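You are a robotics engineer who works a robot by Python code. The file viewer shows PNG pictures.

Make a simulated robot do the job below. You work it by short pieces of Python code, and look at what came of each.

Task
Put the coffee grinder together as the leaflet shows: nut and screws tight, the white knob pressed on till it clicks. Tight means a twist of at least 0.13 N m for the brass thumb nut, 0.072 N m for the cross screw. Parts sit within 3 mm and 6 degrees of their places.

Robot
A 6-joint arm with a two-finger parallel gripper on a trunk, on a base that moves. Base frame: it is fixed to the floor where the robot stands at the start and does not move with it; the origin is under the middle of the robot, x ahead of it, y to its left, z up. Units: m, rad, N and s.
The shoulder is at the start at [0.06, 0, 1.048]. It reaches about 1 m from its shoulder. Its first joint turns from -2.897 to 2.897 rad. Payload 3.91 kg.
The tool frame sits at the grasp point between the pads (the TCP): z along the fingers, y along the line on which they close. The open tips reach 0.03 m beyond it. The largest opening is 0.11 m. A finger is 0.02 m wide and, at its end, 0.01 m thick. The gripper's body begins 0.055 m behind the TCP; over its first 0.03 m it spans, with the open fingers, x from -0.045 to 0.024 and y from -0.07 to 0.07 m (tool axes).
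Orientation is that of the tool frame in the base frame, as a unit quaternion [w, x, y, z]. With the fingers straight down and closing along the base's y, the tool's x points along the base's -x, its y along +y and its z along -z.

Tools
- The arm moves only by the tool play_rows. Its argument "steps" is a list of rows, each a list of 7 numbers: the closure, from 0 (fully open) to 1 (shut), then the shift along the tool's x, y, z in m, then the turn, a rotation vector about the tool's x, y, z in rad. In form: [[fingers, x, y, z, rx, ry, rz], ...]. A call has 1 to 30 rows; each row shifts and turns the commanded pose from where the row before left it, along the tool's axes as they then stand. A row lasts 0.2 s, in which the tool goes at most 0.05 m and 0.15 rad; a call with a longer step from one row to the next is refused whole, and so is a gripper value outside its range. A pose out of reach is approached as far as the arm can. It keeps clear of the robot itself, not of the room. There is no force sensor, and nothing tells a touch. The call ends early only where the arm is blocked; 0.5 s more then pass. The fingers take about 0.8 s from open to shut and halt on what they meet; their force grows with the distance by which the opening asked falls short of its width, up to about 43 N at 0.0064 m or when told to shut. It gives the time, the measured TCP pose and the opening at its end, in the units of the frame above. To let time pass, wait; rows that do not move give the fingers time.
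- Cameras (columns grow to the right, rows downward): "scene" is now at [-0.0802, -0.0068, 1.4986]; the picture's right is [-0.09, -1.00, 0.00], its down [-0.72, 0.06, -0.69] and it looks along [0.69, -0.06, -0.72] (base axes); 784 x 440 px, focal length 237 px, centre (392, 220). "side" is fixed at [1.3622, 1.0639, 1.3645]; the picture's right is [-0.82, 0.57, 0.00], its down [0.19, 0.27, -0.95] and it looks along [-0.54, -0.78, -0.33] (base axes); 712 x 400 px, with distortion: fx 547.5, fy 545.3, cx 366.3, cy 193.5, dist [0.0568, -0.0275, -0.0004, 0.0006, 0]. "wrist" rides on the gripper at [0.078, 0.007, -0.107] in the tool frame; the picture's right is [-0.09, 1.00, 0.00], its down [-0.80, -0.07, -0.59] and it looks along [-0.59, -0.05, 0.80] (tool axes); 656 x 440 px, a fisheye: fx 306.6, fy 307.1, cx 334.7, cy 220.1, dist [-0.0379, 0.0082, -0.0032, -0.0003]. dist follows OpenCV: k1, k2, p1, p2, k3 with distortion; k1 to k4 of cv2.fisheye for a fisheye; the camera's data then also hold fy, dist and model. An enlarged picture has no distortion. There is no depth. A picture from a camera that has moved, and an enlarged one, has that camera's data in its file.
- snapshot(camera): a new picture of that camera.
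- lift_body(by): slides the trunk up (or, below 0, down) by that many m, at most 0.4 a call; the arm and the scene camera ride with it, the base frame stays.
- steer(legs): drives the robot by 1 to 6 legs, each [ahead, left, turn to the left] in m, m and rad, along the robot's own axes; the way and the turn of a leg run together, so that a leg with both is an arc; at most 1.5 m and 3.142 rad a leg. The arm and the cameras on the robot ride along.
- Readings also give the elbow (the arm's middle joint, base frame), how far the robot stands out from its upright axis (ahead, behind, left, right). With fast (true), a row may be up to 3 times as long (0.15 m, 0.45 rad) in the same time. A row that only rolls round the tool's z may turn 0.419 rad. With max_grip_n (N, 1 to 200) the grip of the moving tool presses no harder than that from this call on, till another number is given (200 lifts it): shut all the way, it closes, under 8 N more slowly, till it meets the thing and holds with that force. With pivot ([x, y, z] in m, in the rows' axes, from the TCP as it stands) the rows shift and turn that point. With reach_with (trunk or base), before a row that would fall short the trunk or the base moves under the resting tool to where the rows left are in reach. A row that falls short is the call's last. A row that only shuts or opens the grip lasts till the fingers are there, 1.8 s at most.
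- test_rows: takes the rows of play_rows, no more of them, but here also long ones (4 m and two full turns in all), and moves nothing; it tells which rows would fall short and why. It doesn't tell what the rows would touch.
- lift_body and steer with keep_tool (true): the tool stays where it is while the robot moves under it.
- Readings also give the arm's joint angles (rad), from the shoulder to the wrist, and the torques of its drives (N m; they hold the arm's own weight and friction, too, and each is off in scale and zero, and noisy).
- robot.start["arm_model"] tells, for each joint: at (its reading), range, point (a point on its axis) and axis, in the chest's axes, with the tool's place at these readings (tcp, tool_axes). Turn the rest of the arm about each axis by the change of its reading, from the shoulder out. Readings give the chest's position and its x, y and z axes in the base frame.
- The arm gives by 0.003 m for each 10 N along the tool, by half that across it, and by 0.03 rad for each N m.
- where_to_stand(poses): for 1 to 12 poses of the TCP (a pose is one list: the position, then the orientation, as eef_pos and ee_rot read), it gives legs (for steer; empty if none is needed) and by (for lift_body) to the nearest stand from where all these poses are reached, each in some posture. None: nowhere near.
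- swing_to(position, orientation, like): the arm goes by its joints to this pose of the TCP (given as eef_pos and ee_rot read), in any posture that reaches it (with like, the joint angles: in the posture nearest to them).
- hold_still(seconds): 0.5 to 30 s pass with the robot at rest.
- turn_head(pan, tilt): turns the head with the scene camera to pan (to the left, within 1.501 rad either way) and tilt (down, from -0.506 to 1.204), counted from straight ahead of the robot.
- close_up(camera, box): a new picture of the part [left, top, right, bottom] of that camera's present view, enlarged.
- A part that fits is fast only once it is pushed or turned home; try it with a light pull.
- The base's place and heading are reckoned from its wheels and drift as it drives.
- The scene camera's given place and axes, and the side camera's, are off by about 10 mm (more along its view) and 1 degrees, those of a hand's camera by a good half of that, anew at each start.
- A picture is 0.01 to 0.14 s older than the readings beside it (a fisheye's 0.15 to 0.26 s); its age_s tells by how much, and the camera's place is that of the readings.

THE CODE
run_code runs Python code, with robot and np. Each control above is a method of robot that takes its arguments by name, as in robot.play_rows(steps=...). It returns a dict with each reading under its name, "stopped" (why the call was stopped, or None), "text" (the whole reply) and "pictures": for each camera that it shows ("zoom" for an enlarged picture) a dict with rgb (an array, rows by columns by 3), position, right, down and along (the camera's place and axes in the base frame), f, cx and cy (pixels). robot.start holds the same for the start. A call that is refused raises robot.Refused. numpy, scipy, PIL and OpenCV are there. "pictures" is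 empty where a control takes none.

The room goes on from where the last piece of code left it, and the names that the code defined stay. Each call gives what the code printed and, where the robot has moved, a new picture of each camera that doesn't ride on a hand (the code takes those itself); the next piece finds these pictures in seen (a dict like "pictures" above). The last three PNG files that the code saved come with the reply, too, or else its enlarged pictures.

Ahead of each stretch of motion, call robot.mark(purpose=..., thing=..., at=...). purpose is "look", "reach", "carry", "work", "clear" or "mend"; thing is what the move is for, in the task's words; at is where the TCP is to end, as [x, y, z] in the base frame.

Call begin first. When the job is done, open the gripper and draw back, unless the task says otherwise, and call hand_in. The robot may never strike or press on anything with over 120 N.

Request:
begin()

```text
The code runs in /workdir/runs/start0.
time_s: 0.0
eef_pos: [0.198, 0.2987, 1.1903]
ee_rot: [0.0, 0.0, 1.0, 0.0]
finger_gap: 0.1101
joint angles: [-1.335, 0.042, 0.0, 1.625, 0.0, 1.475, 1.335]
joint torques: [-0.25, -10.15, -0.4, -9.92, -1.11, -0.02, 0.02]
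elbow: [0.0574, -0.0323, 1.4807]
trunk travel left (down, up): [-0.463, 0.077]
robot x, y, heading: [-0.0037, -0.0001, 0.0]
stands out: [0.28, 0.28, 0.369, 0.28]
chest position: [0.0013, -0.0007, 1.048]
chest axes: [[1.0, 0.0, 0.0003], [0.0, 1.0, -0.0006], [-0.0003, 0.0006, 1.0]]
head pan, tilt: [-0.086, 0.81]
at 0 s; pictures: scene, side
```

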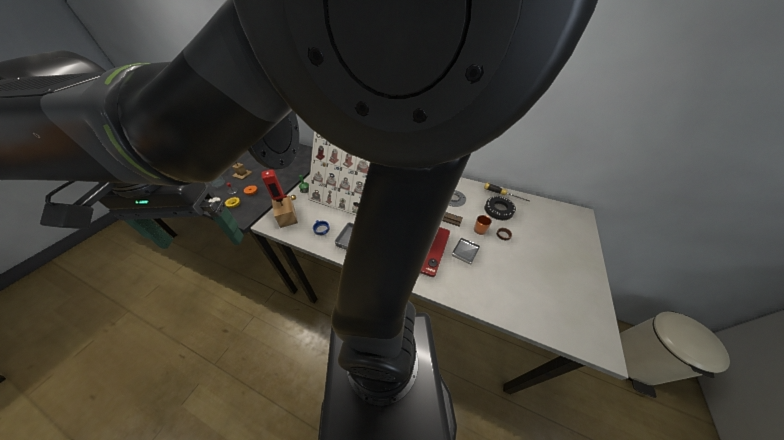

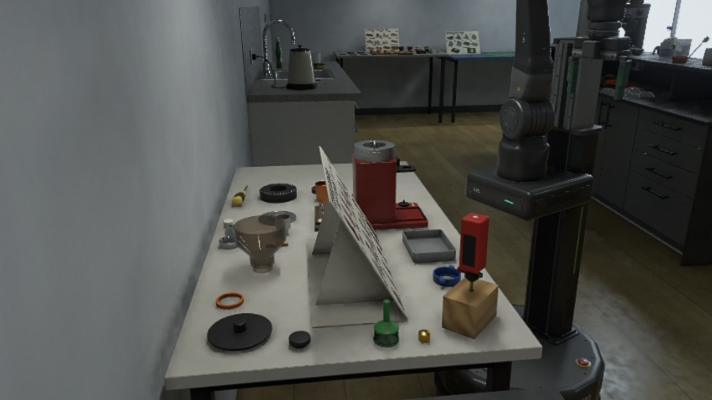

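```python
import numpy as np, json
from PIL import Image
for k,v in robot.start.items():
    if k not in ('pictures',): print(k, v)
print(robot.start['pictures'].keys())
for k,p in robot.start['pictures'].items(): print(k,{a:b for a,b in p.items() if a!='rgb'})
r=robot.close_up(camera='scene', box=[290,120,410,230])
print(r['text'])
r=robot.close_up(camera='side', box=[180,120,360,370])
r=robot.close_up(camera='side', box=[330,120,520,370])
```

```text
stopped None
text time_s: 0.0
eef_pos: [0.198, 0.2987, 1.1903]
ee_rot: [0.0, 0.0, 1.0, 0.0]
finger_gap: 0.1101
joint angles: [-1.335, 0.042, 0.0, 1.625, 0.0, 1.475, 1.335]
joint torques: [-0.25, -10.15, -0.4, -9.92, -1.11, -0.02, 0.02]
elbow: [0.0574, -0.0323, 1.4807]
trunk travel left (down, up): [-0.463, 0.077]
robot x, y, heading: [-0.0037, -0.0001, 0.0]
stands out: [0.28, 0.28, 0.369, 0.28]
chest position: [0.0013, -0.0007, 1.048]
chest axes: [[1.0, 0.0, 0.0003], [0.0, 1.0, -0.0006], [-0.0003, 0.0006, 1.0]]
head pan, tilt: [-0.086, 0.81]
time_s 0.0
eef_pos [0.198, 0.2987, 1.1903]
ee_rot [0.0, 0.0, 1.0, 0.0]
finger_gap 0.1101
joint angles [-1.335, 0.042, 0.0, 1.625, 0.0, 1.475, 1.335]
joint torques [-0.25, -10.15, -0.4, -9.92, -1.11, -0.02, 0.02]
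elbow [0.0574, -0.0323, 1.4807]
trunk travel left (down, up) [-0.463, 0.077]
robot x, y, heading [-0.0037, -0.0001, 0.0]
stands out [0.28, 0.28, 0.369, 0.28]
chest position [0.0013, -0.0007, 1.048]
chest axes [[1.0, 0.0, 0.0003], [0.0, 1.0, -0.0006], [-0.0003, 0.0006, 1.0]]
head pan, tilt [-0.086, 0.81]
arm_model {'at': [-1.33535, 0.04259, 0.0, 1.62455, -0.00017, 1.47445, 1.33518], 'range': [[-2.86234, 2.86234], [-1.46608, 2.05949], [0.0, 0.0], [0.03491, 2.6529], [-2.86234, 2.86234], [-2.00713, 2.00713], [-3.00197, 3.00197]], 'point': [[0.0602, -0.0005, -0.1799], [0.0603, -0.0006, 0.0001], [0.0616, 0.0046, 0.129], [0.053, -0.0317, 0.4318], [0.0786, 0.0752, 0.371], [0.1988, 0.297, 0.3476], [0.1988, 0.297, 0.2776]], 'axis': [[-0.0003, 0.0006, -1.0], [-0.9724, 0.2333, 0.0004], [0.0, 0.0, 0.0], [-0.9724, 0.2333, 0.0004], [0.2322, 0.968, -0.0956], [-0.9724, 0.2333, 0.0003], [-0.0002, 0.0006, -1.0]], 'slides': [False, False, False, False, False, False, False], 'tcp': [0.1988, 0.2971, 0.1426], 'tool_axes': [[-1.0, -0.0002, 0.0002], [-0.0002, 1.0, 0.0006], [-0.0002, 0.0006, -1.0]]}
dict_keys(['scene', 'wrist', 'side'])
scene {'position': array([-0.0802, -0.0068,  1.4986]), 'right': array([-8.500e-02, -9.964e-01,  6.000e-04]), 'down': array([-0.7218,  0.0612, -0.6894]), 'along': array([ 0.6869, -0.059 , -0.7244]), 'f': 236.9, 'cx': 392.0, 'cy': 220.0, 'age_s': 0.039}
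wrist {'position': array([0.1216, 0.3056, 1.2952]), 'right': array([ 8.650e-02,  9.962e-01, -5.000e-04]), 'down': array([ 0.8013, -0.0692,  0.5943]), 'along': array([ 0.5921, -0.0519, -0.8043]), 'f': 306.6, 'cx': 334.7, 'cy': 220.1, 'fy': 307.1, 'dist': array([-0.0379,  0.0082, -0.0032, -0.0003]), 'model': 'fisheye', 'age_s': 0.164}
side {'position': array([1.3622, 1.0639, 1.3645]), 'right': array([-0.8221,  0.5693,  0.    ]), 'down': array([ 0.1855,  0.2679, -0.9454]), 'along': array([-0.5383, -0.7772, -0.3258]), 'f': 547.5, 'cx': 366.3, 'cy': 193.5, 'fy': 545.3, 'dist': array([ 0.0568, -0.0275, -0.0004,  0.0006,  0.    ]), 'model': 'radial', 'age_s': 0.09}
4.00 times; it has an f, cx and cy of its own
at 0 s; pictures: 002_zoom.png, 003_zoom.png, 004_zoom.png
```

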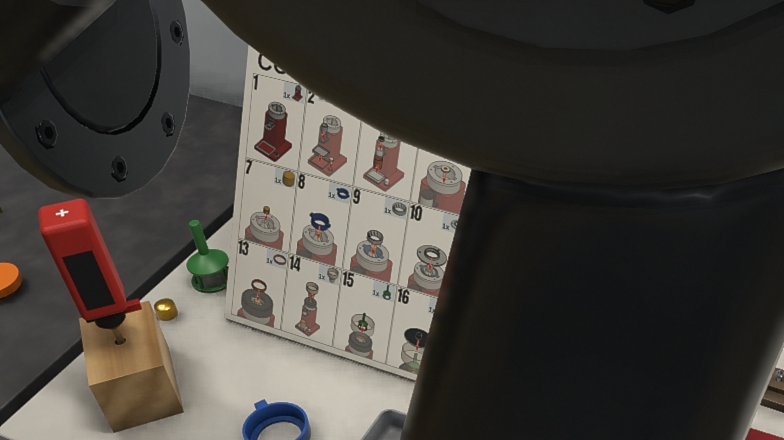

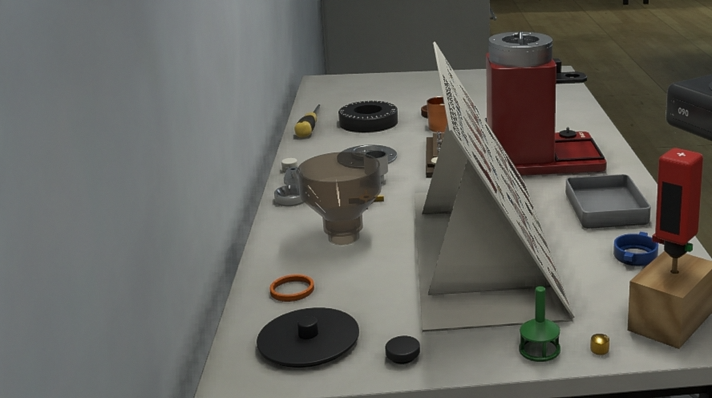

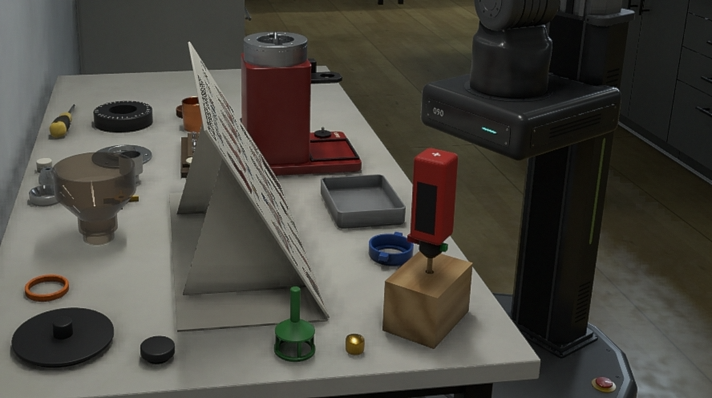

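```python
r=robot.snapshot(camera='wrist')
print(r['text'])
Image.fromarray(r['pictures']['wrist']['rgb']).resize((1312,880),Image.LANCZOS).save('w.png')
```

```text
taken
at 0 s; pictures: w.png
```

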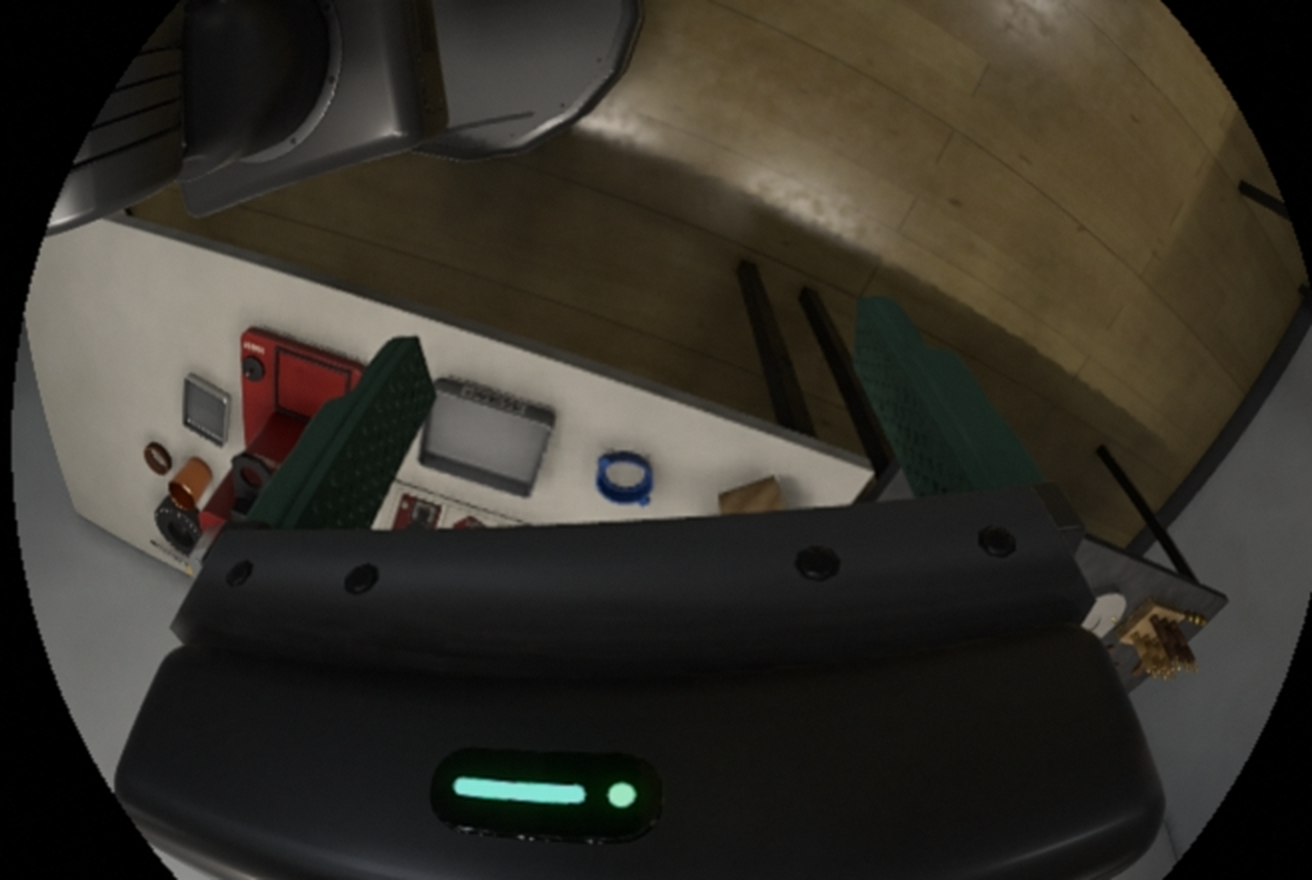

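```python
import cv2
from scipy.spatial.transform import Rotation as Rot
np.set_printoptions(precision=4,suppress=True,linewidth=160)
def camR(p): return np.array([p['right'],p['down'],p['along']],float)
def ray(p,u,v):
    m=p.get('model'); fx=p['f']; fy=p.get('fy',fx)
    K=np.array([[fx,0,p['cx']],[0,fy,p['cy']],[0,0,1.]])
    if m=='fisheye':
        x=(u-p['cx'])/fx;y=(v-p['cy'])/fy; td=np.hypot(x,y); k=p['dist']; t=td
        for i in range(20): t=td/(1+k[0]*t**2+k[1]*t**4+k[2]*t**6+k[3]*t**8)
        s=np.sin(t)/max(td,1e-9); d=np.array([x*s,y*s,np.cos(t)])
    elif m=='radial':
        q=cv2.undistortPoints(np.array([[[u,v]]],float),K,np.array(p['dist'],float))[0,0]; d=np.array([q[0],q[1],1])
    else: d=np.array([(u-p['cx'])/fx,(v-p['cy'])/fy,1])
    d=camR(p).T@d
    return np.array(p['position'],float), d/np.linalg.norm(d)
def proj(p,X):
    X=np.atleast_2d(X); c=(X-np.array(p['position']))@camR(p).T
    m=p.get('model'); fx=p['f']; fy=p.get('fy',fx)
    if m=='fisheye':
        r=np.hypot(c[:,0],c[:,1]); t=np.arctan2(r,c[:,2]); k=p['dist']
        td=t*(1+k[0]*t**2+k[1]*t**4+k[2]*t**6+k[3]*t**8); s=td/np.maximum(r,1e-9)
        x=c[:,0]*s;y=c[:,1]*s
    else:
        x=c[:,0]/c[:,2];y=c[:,1]/c[:,2]
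        if m=='radial':
            k=p['dist'];r2=x*x+y*y;s=1+k[0]*r2+k[1]*r2**2+k[4]*r2**3
            x,y=x*s+2*k[2]*x*y+k[3]*(r2+2*x*x),y*s+k[2]*(r2+2*y*y)+2*k[3]*x*y
    return np.stack([p['cx']+fx*x,p['cy']+fy*y],1)
def onz(p,u,v,z):
    o,d=ray(p,u,v); return o+d*(z-o[2])/d[2]
def tri(*obs):
    A=np.zeros((3,3));b=np.zeros(3);R=[]
    for p,u,v in obs:
        o,d=ray(p,u,v);M=np.eye(3)-np.outer(d,d);A+=M;b+=M@o;R.append((o,M))
    X=np.linalg.solve(A,b); return X,[float(np.round(np.linalg.norm(M@(X-o)),4)) for o,M in R]
def zoom(cam,box,name=None):
    r=robot.close_up(camera=cam,box=[int(b) for b in box]); p=r['pictures']['zoom']
    if name: Image.fromarray(p['rgb']).save(name)
    return p
S0=robot.start['pictures']['scene'];D0=robot.start['pictures']['side'];W0=robot.start['pictures']['wrist']
print(tri((S0,304,175),(D0,386,300)))
print(tri((S0,321,227),(D0,446,274)))
print(tri((S0,250,230),(D0,541,346)))
print(tri((S0,595,209),(D0,236,166)))
a=zoom('scene',[300,125,375,215]); b=zoom('scene',[410,170,540,280]); c=zoom('side',[300,130,430,240])
```

```text
(array([0.8296, 0.3296, 0.8515]), [0.0197, 0.0197])
(array([0.5753, 0.2321, 0.7826]), [0.0103, 0.0103])
(array([0.6046, 0.5251, 0.7648]), [0.0066, 0.0066])
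(array([ 0.5953, -0.9631,  0.7647]), [0.0099, 0.0099])
at 0 s; pictures: 006_zoom.png, 007_zoom.png, 008_zoom.png
```

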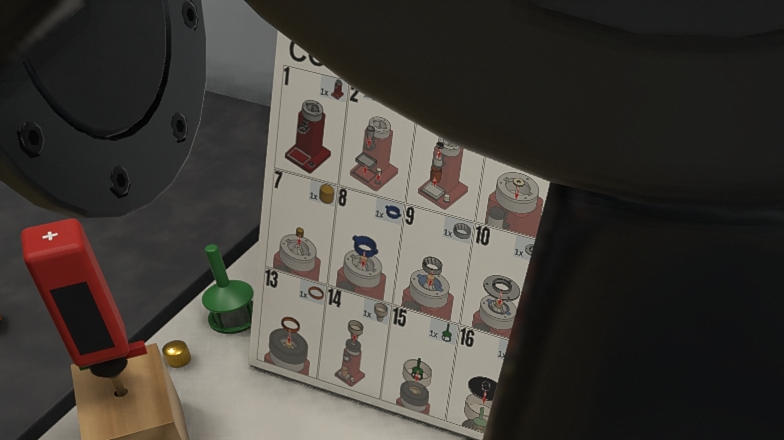

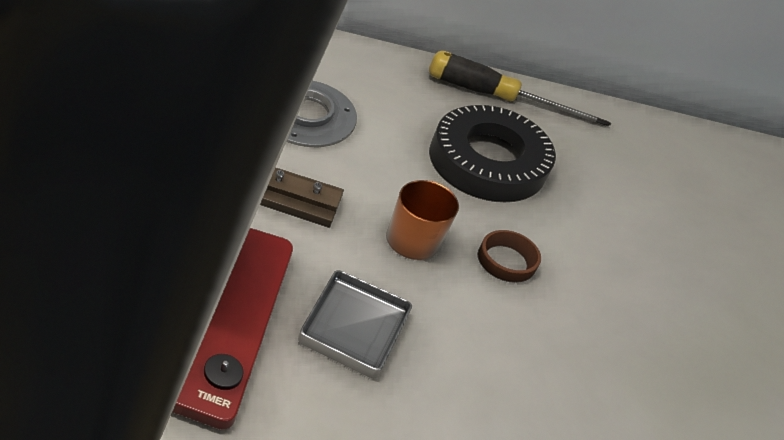

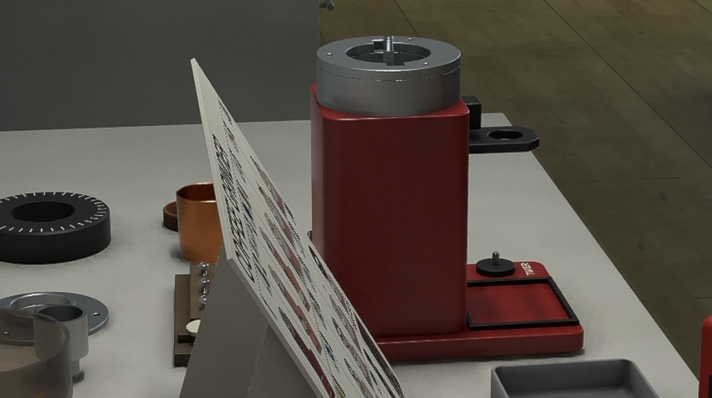

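```python
def q2R(q): return Rot.from_quat([q[1],q[2],q[3],q[0]]).as_matrix()
def R2q(R):
    q=Rot.from_matrix(R).as_quat(); return [float(q[3]),float(q[0]),float(q[1]),float(q[2])]
def Rz(a): return Rot.from_rotvec([0,0,a]).as_matrix()
RD=np.diag([-1.,1,-1])
def down(yaw_deg): return Rz(np.radians(yaw_deg))@RD
AM=robot.start['arm_model']
def fk(q,st=None):
    st=st or ST['r']
    T=np.eye(4); pts=[]
    for i in range(7):
        ax=np.array(AM['axis'][i]); p=np.array(AM['point'][i]); pts.append(T[:3,:3]@p+T[:3,3])
        if np.linalg.norm(ax)<.5: continue
        R=Rot.from_rotvec(ax/np.linalg.norm(ax)*(q[i]-AM['at'][i])).as_matrix()
        A=np.eye(4);A[:3,:3]=R;A[:3,3]=p-R@p;T=T@A
    C=np.array(st['chest axes']).T;c=np.array(st['chest position'])
    return C@(T[:3,:3]@np.array(AM['tcp'])+T[:3,3])+c, C@T[:3,:3]@np.array(AM['tool_axes']).T, np.array(pts)@C.T+c
ST={'r':robot.start,'p':np.array(robot.start['eef_pos']),'R':q2R(robot.start['ee_rot']),'g':0.0}
def show(r):
    R=q2R(r['ee_rot']); 
    print('t',r['time_s'],'pos',r['eef_pos'],'yaw %.1f'%np.degrees(np.arctan2(-R[0,1],R[1,1])),'z',R[:,2].round(3),'gap',r['finger_gap'],'stopped',r['stopped'])
    print('  err mm',((np.array(r['eef_pos'])-ST['p'])*1000).round(1),'rot err',Rot.from_matrix(R@ST['R'].T).as_rotvec().round(4),'q',r['joint angles'],'tau',r['joint torques'])
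def rows_for(poses,p0=None,R0=None):
    p=ST['p'].copy() if p0 is None else p0; R=ST['R'].copy() if R0 is None else R0; rows=[]
    for (pp,RR,g) in poses:
        d=R.T@(pp-p); w=Rot.from_matrix(R.T@RR).as_rotvec()
        rows.append([float(g)]+[float(x) for x in d]+[float(x) for x in w]); p=pp;R=RR
    return rows
def line(p0,R0,g0,p1,R1,g1,v=0.045,w=0.14,n=None):
    rv=Rot.from_matrix(R1@R0.T).as_rotvec()
    n=n or int(max(1,np.ceil(np.linalg.norm(p1-p0)/v-1e-6),np.ceil(np.linalg.norm(rv)/w-1e-6)))
    return [(p0+(p1-p0)*k/n,Rot.from_rotvec(rv*k/n).as_matrix()@R0,g1) for k in range(1,n+1)]
LOG=[]
def play(poses,quiet=False,**kw):
    r=None
    for i in range(0,len(poses),30):
        ch=poses[i:i+30]
        r=robot.play_rows(steps=rows_for(ch),**kw)
        ST['r']=r; ST['p']=np.array(ch[-1][0]);ST['R']=np.array(ch[-1][1]);ST['g']=ch[-1][2]; LOG.append(r['text'])
        if r['stopped']:
            print('STOPPED',r['text']); ST['p']=np.array(r['eef_pos']);ST['R']=q2R(r['ee_rot']); break
    if not quiet: show(r)
    return r
def go(p=None,R=None,g=None,v=0.045,w=0.14,n=None,**kw):
    p=ST['p'] if p is None else np.array(p,float); R=ST['R'] if R is None else R; g=ST['g'] if g is None else g
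    return play(line(ST['p'],ST['R'],ST['g'],p,R,g,v,w,n),**kw)
for uv in [(250,230),(627,378),(595,209)]: print(onz(S0,*uv,0.765))
robot.mark(purpose='look',thing='leaflet',at=[0.42,0.52,1.2])
r=go([0.42,0.52,1.2],down(-20))
print(r['text']); print(r['pictures'].keys()); print(fk(r['joint angles'])[0])
```

```text
[0.6082 0.5195 0.765 ]
[-0.0051 -0.6307  0.765 ]
[ 0.6064 -0.9777  0.765 ]
t 2.0 pos [0.4178, 0.5193, 1.2002] yaw -20.1 z [ 0.003 -0.005 -1.   ] gap 0.1101 stopped None
  err mm [-2.2 -0.7  0.2] rot err [-0.0046 -0.0032 -0.0026] q [-1.07, 0.768, 0.0, 0.627, -0.003, 1.747, 1.421] tau [-0.53, -33.66, -0.33, -9.7, -1.2, -0.09, 0.03]
time_s: 2.0
eef_pos: [0.4178, 0.5193, 1.2002]
ee_rot: [0.002, 0.175, 0.985, -0.002]
finger_gap: 0.1101
joint angles: [-1.07, 0.768, 0.0, 0.627, -0.003, 1.747, 1.421]
joint torques: [-0.53, -33.66, -0.33, -9.7, -1.2, -0.09, 0.03]
elbow: [0.1876, 0.2277, 1.3907]
joints allow a turn about the tool's z of: [1.571, -4.363]
trunk travel left (down, up): [-0.463, 0.077]
robot x, y, heading: [-0.0037, -0.0001, 0.0]
stands out: [0.467, 0.28, 0.599, 0.28]
chest position: [0.0005, 0.0008, 1.0475]
chest axes: [[1.0, 0.0, -0.0005], [0.0, 1.0, -0.0017], [0.0005, 0.0017, 1.0]]
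head pan, tilt: [-0.086, 0.81]
dict_keys([])
[0.4191 0.5178 1.1998]
at 2 s; pictures: scene, side
```

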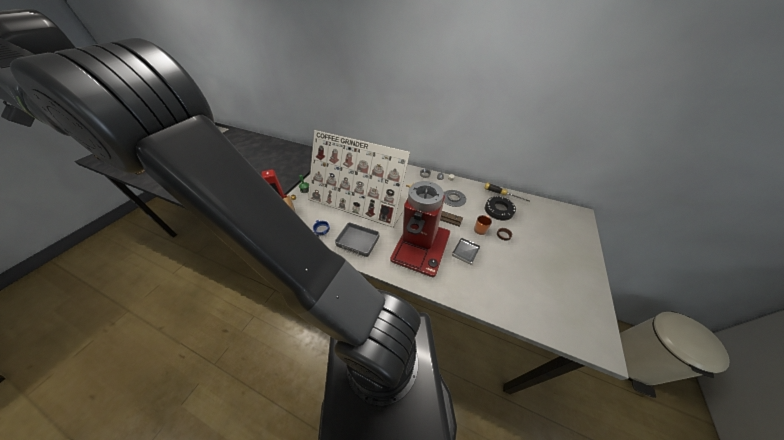

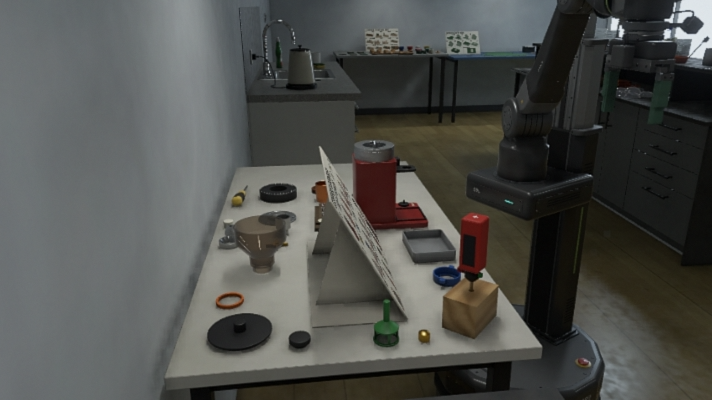

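```python
S1=seen['scene'];D1=seen['side']
def big(p,name,s=2,crop=None):
    im=Image.fromarray(p['rgb'])
    if crop: im=im.crop(crop)
    im.resize((int(im.width*s),int(im.height*s)),Image.LANCZOS).save(name)
za=zoom('scene',[305,130,415,195]); zb=zoom('scene',[300,165,410,230])
print(za['f'],za['rgb'].shape)
big(za,'a.png');big(zb,'b.png')
```

```text
1603.6 (440, 784, 3)
at 2 s; pictures: a.png, b.png
```

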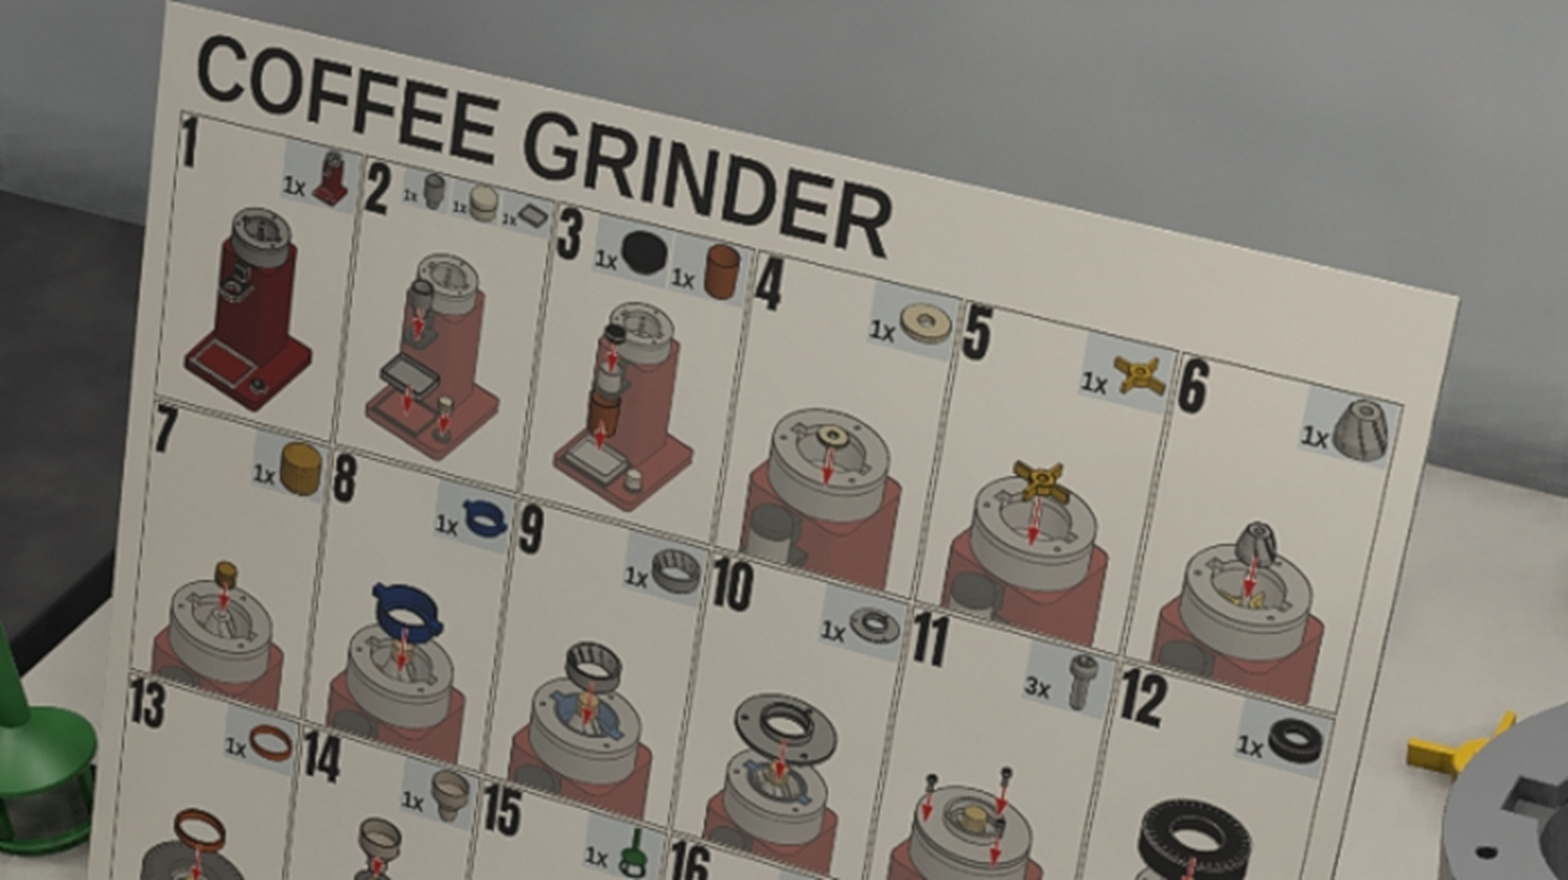

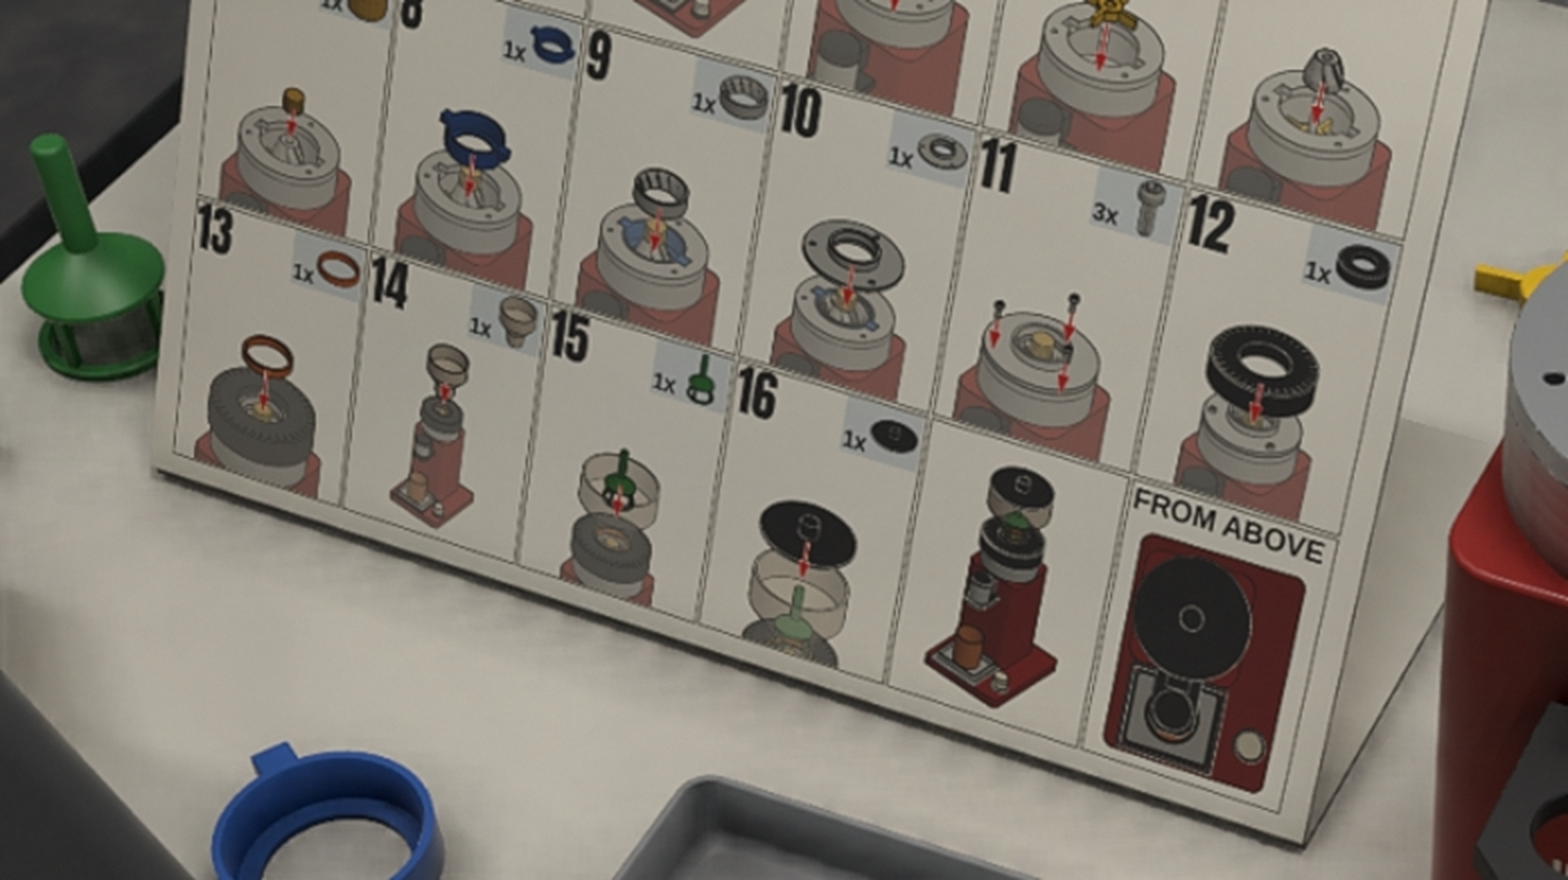

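```python
z1=zoom('scene',[385,160,495,225]); z2=zoom('scene',[380,210,490,280]); z3=zoom('scene',[295,205,405,270])
big(z1,'a.png');big(z2,'b.png');big(z3,'c.png')
```

```text
at 2 s; pictures: a.png, b.png, c.png
```

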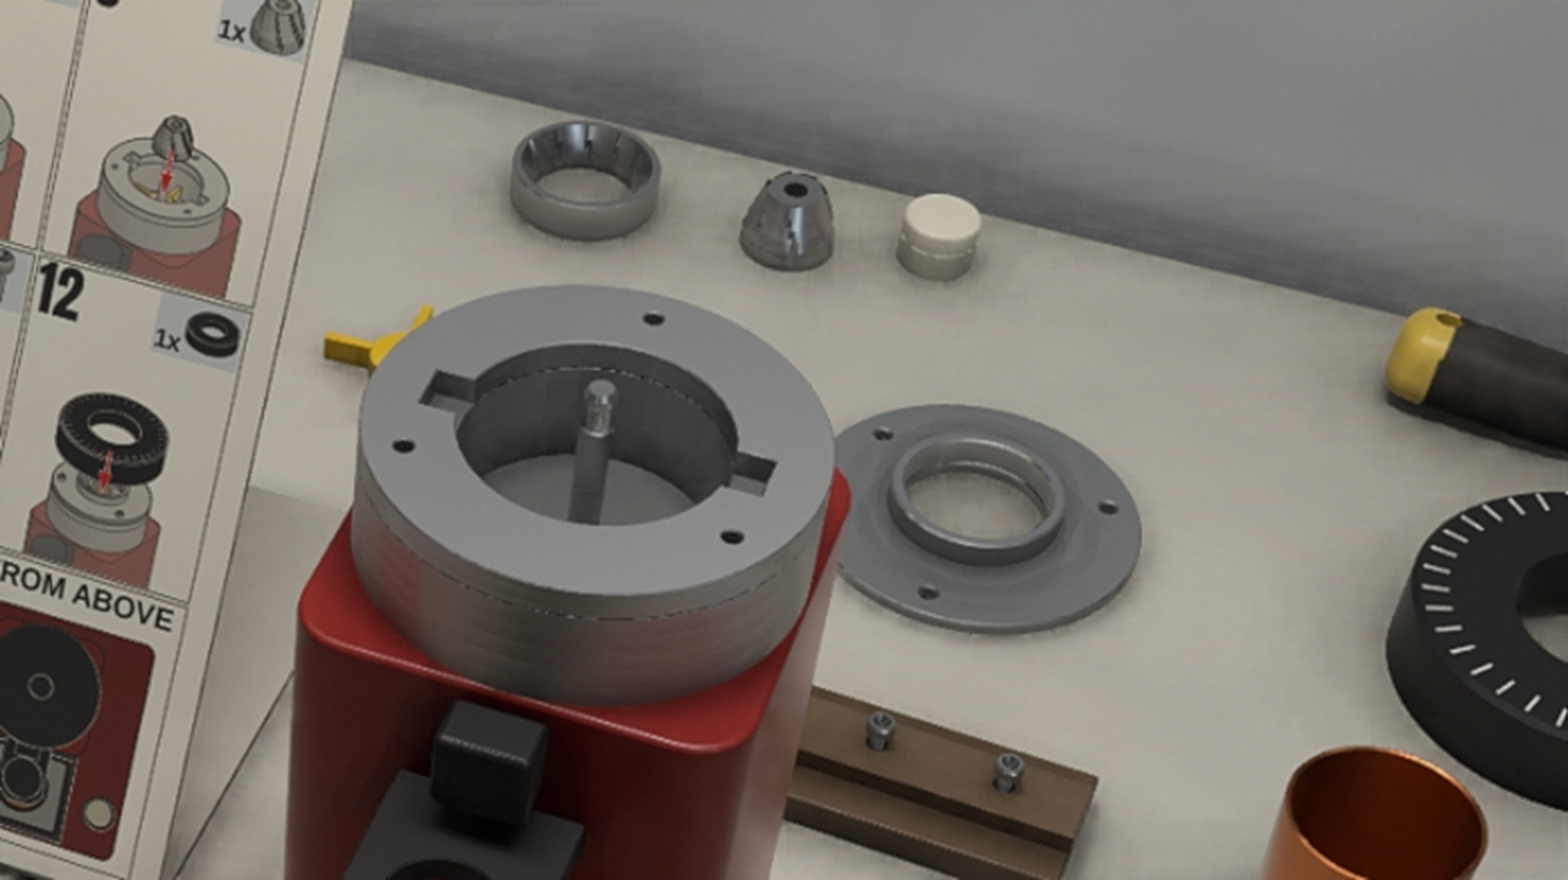

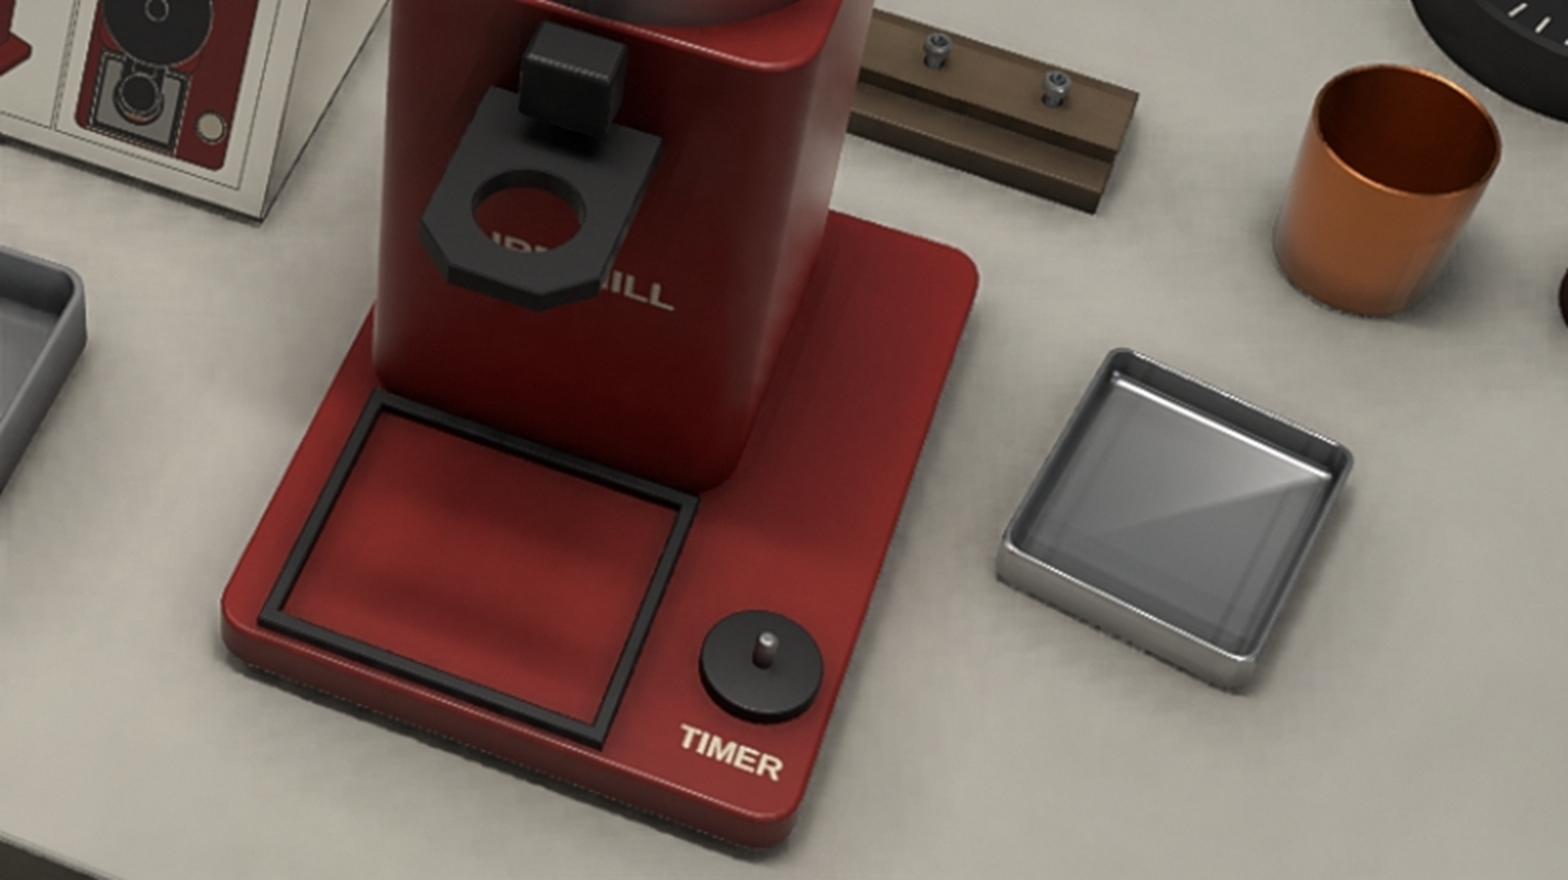

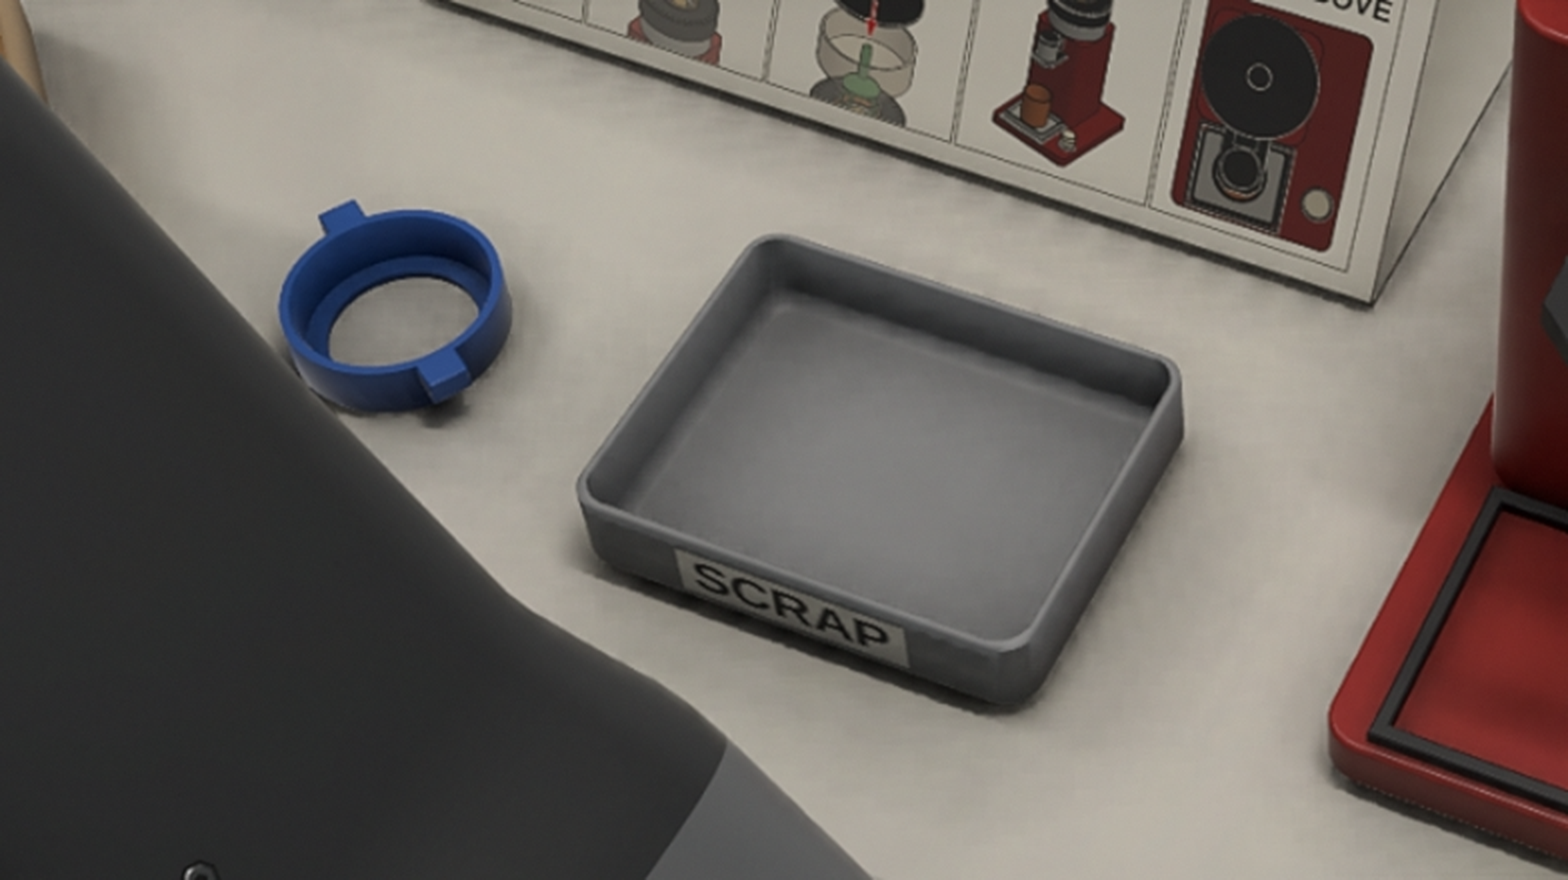

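```python
d1=zoom('side',[210,195,330,275]); d2=zoom('side',[195,280,325,360]); d3=zoom('side',[360,205,520,355])
big(d1,'a.png');big(d2,'b.png');big(d3,'c.png')
```

```text
at 2 s; pictures: a.png, b.png, c.png
```

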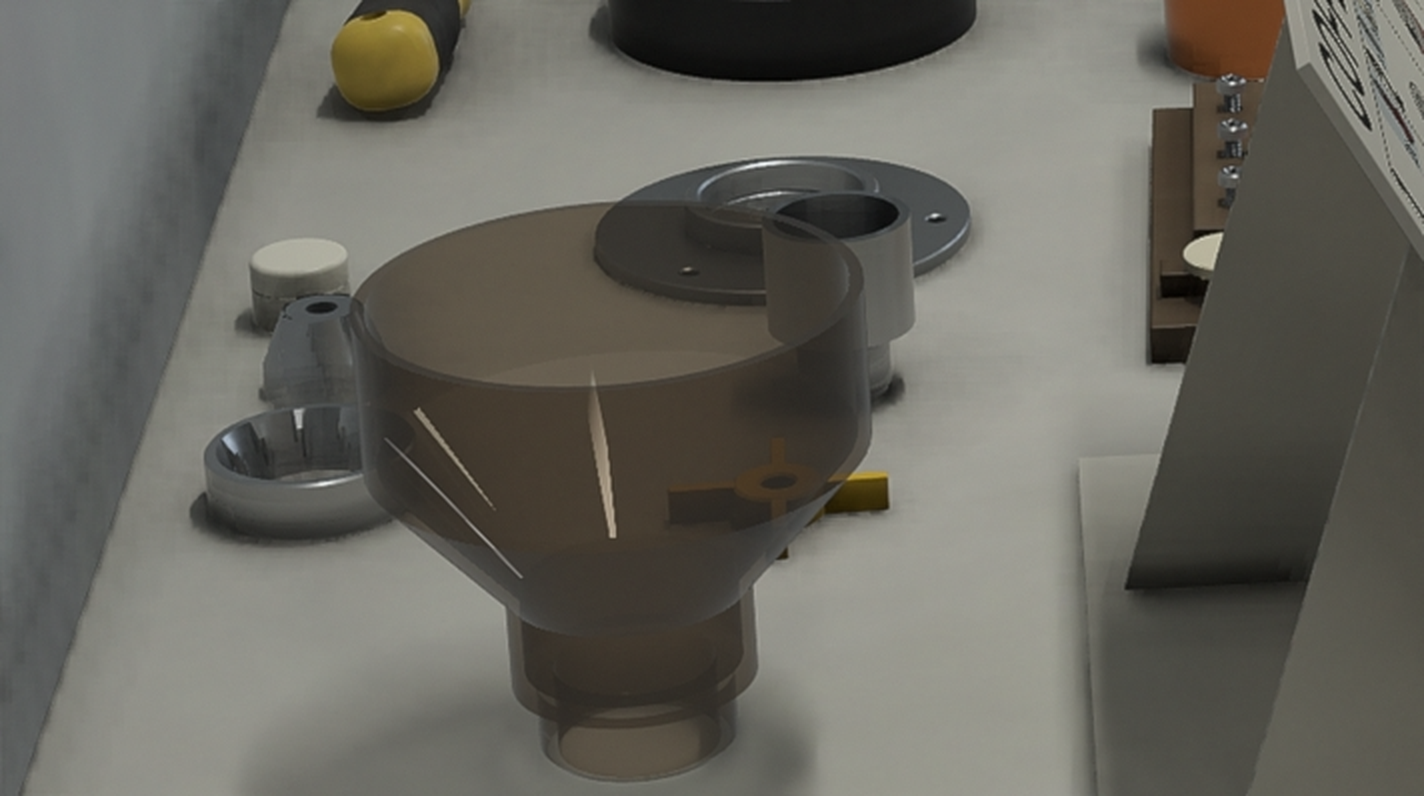

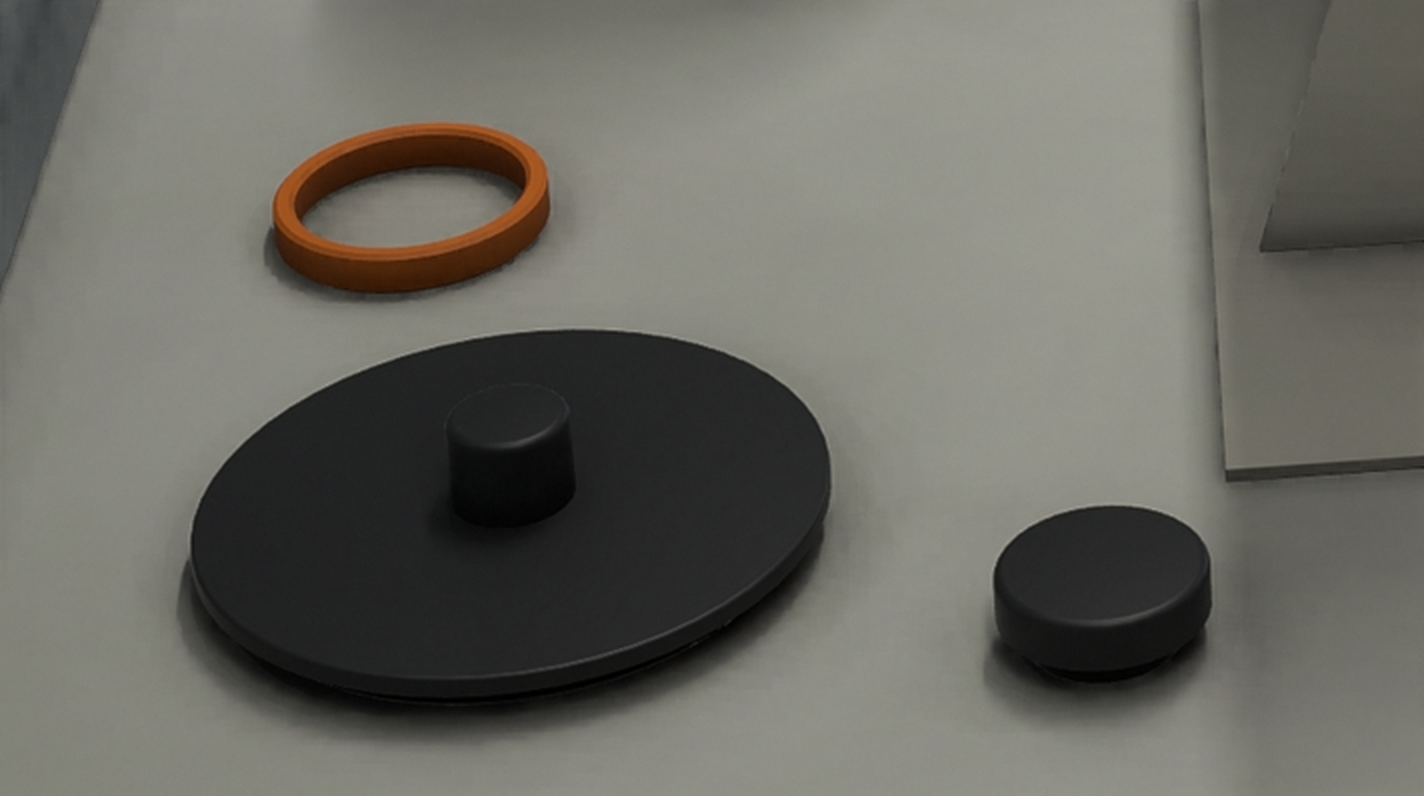

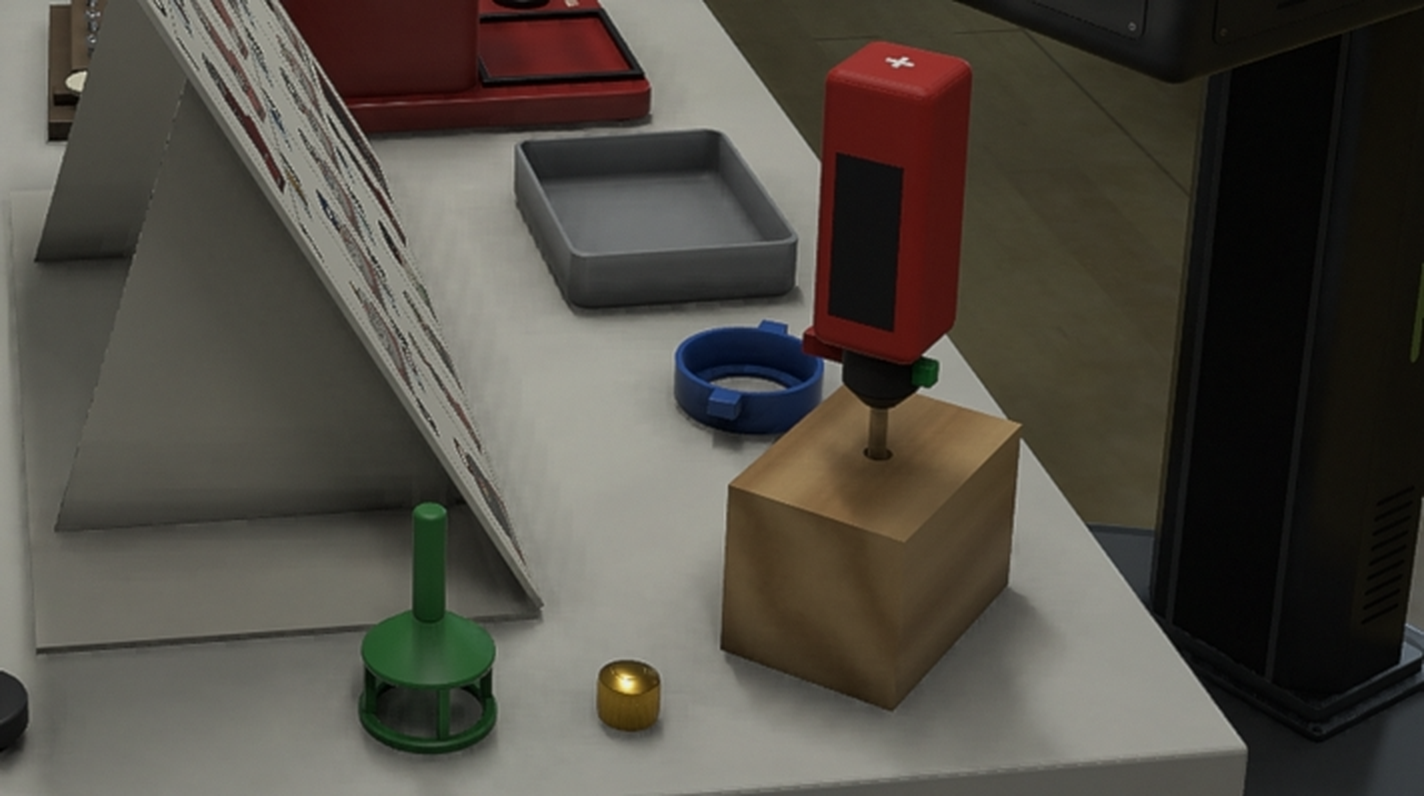

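```python
r=robot.snapshot(camera='wrist'); W1=r['pictures']['wrist']; big(W1,'a.png')
R1=ST['r']
print({k:v for k,v in W1.items() if k!='rgb'})
d4=zoom('side',[310,135,440,235]); big(d4,'b.png')
d5=zoom('side',[580,50,712,135]); big(d5,'c.png')
print({k:v for k,v in d4.items() if k!='rgb'})
```

```text
{'position': array([0.3487, 0.5524, 1.3043]), 'right': array([ 0.425 ,  0.9052, -0.0037]), 'down': array([ 0.7264, -0.3386,  0.5981]), 'along': array([ 0.5401, -0.2569, -0.8014]), 'f': 306.6, 'cx': 334.7, 'cy': 220.1, 'fy': 307.1, 'dist': array([-0.0379,  0.0082, -0.0032, -0.0003]), 'model': 'fisheye', 'age_s': 0.185}
{'position': array([1.3622, 1.0639, 1.3645]), 'right': array([-0.8221,  0.5693,  0.    ]), 'down': array([ 0.1855,  0.2679, -0.9454]), 'along': array([-0.5383, -0.7772, -0.3258]), 'f': 2169.5, 'cx': 321.4, 'cy': 232.3, 'age_s': 0.078}
at 2 s; pictures: a.png, b.png, c.png
```

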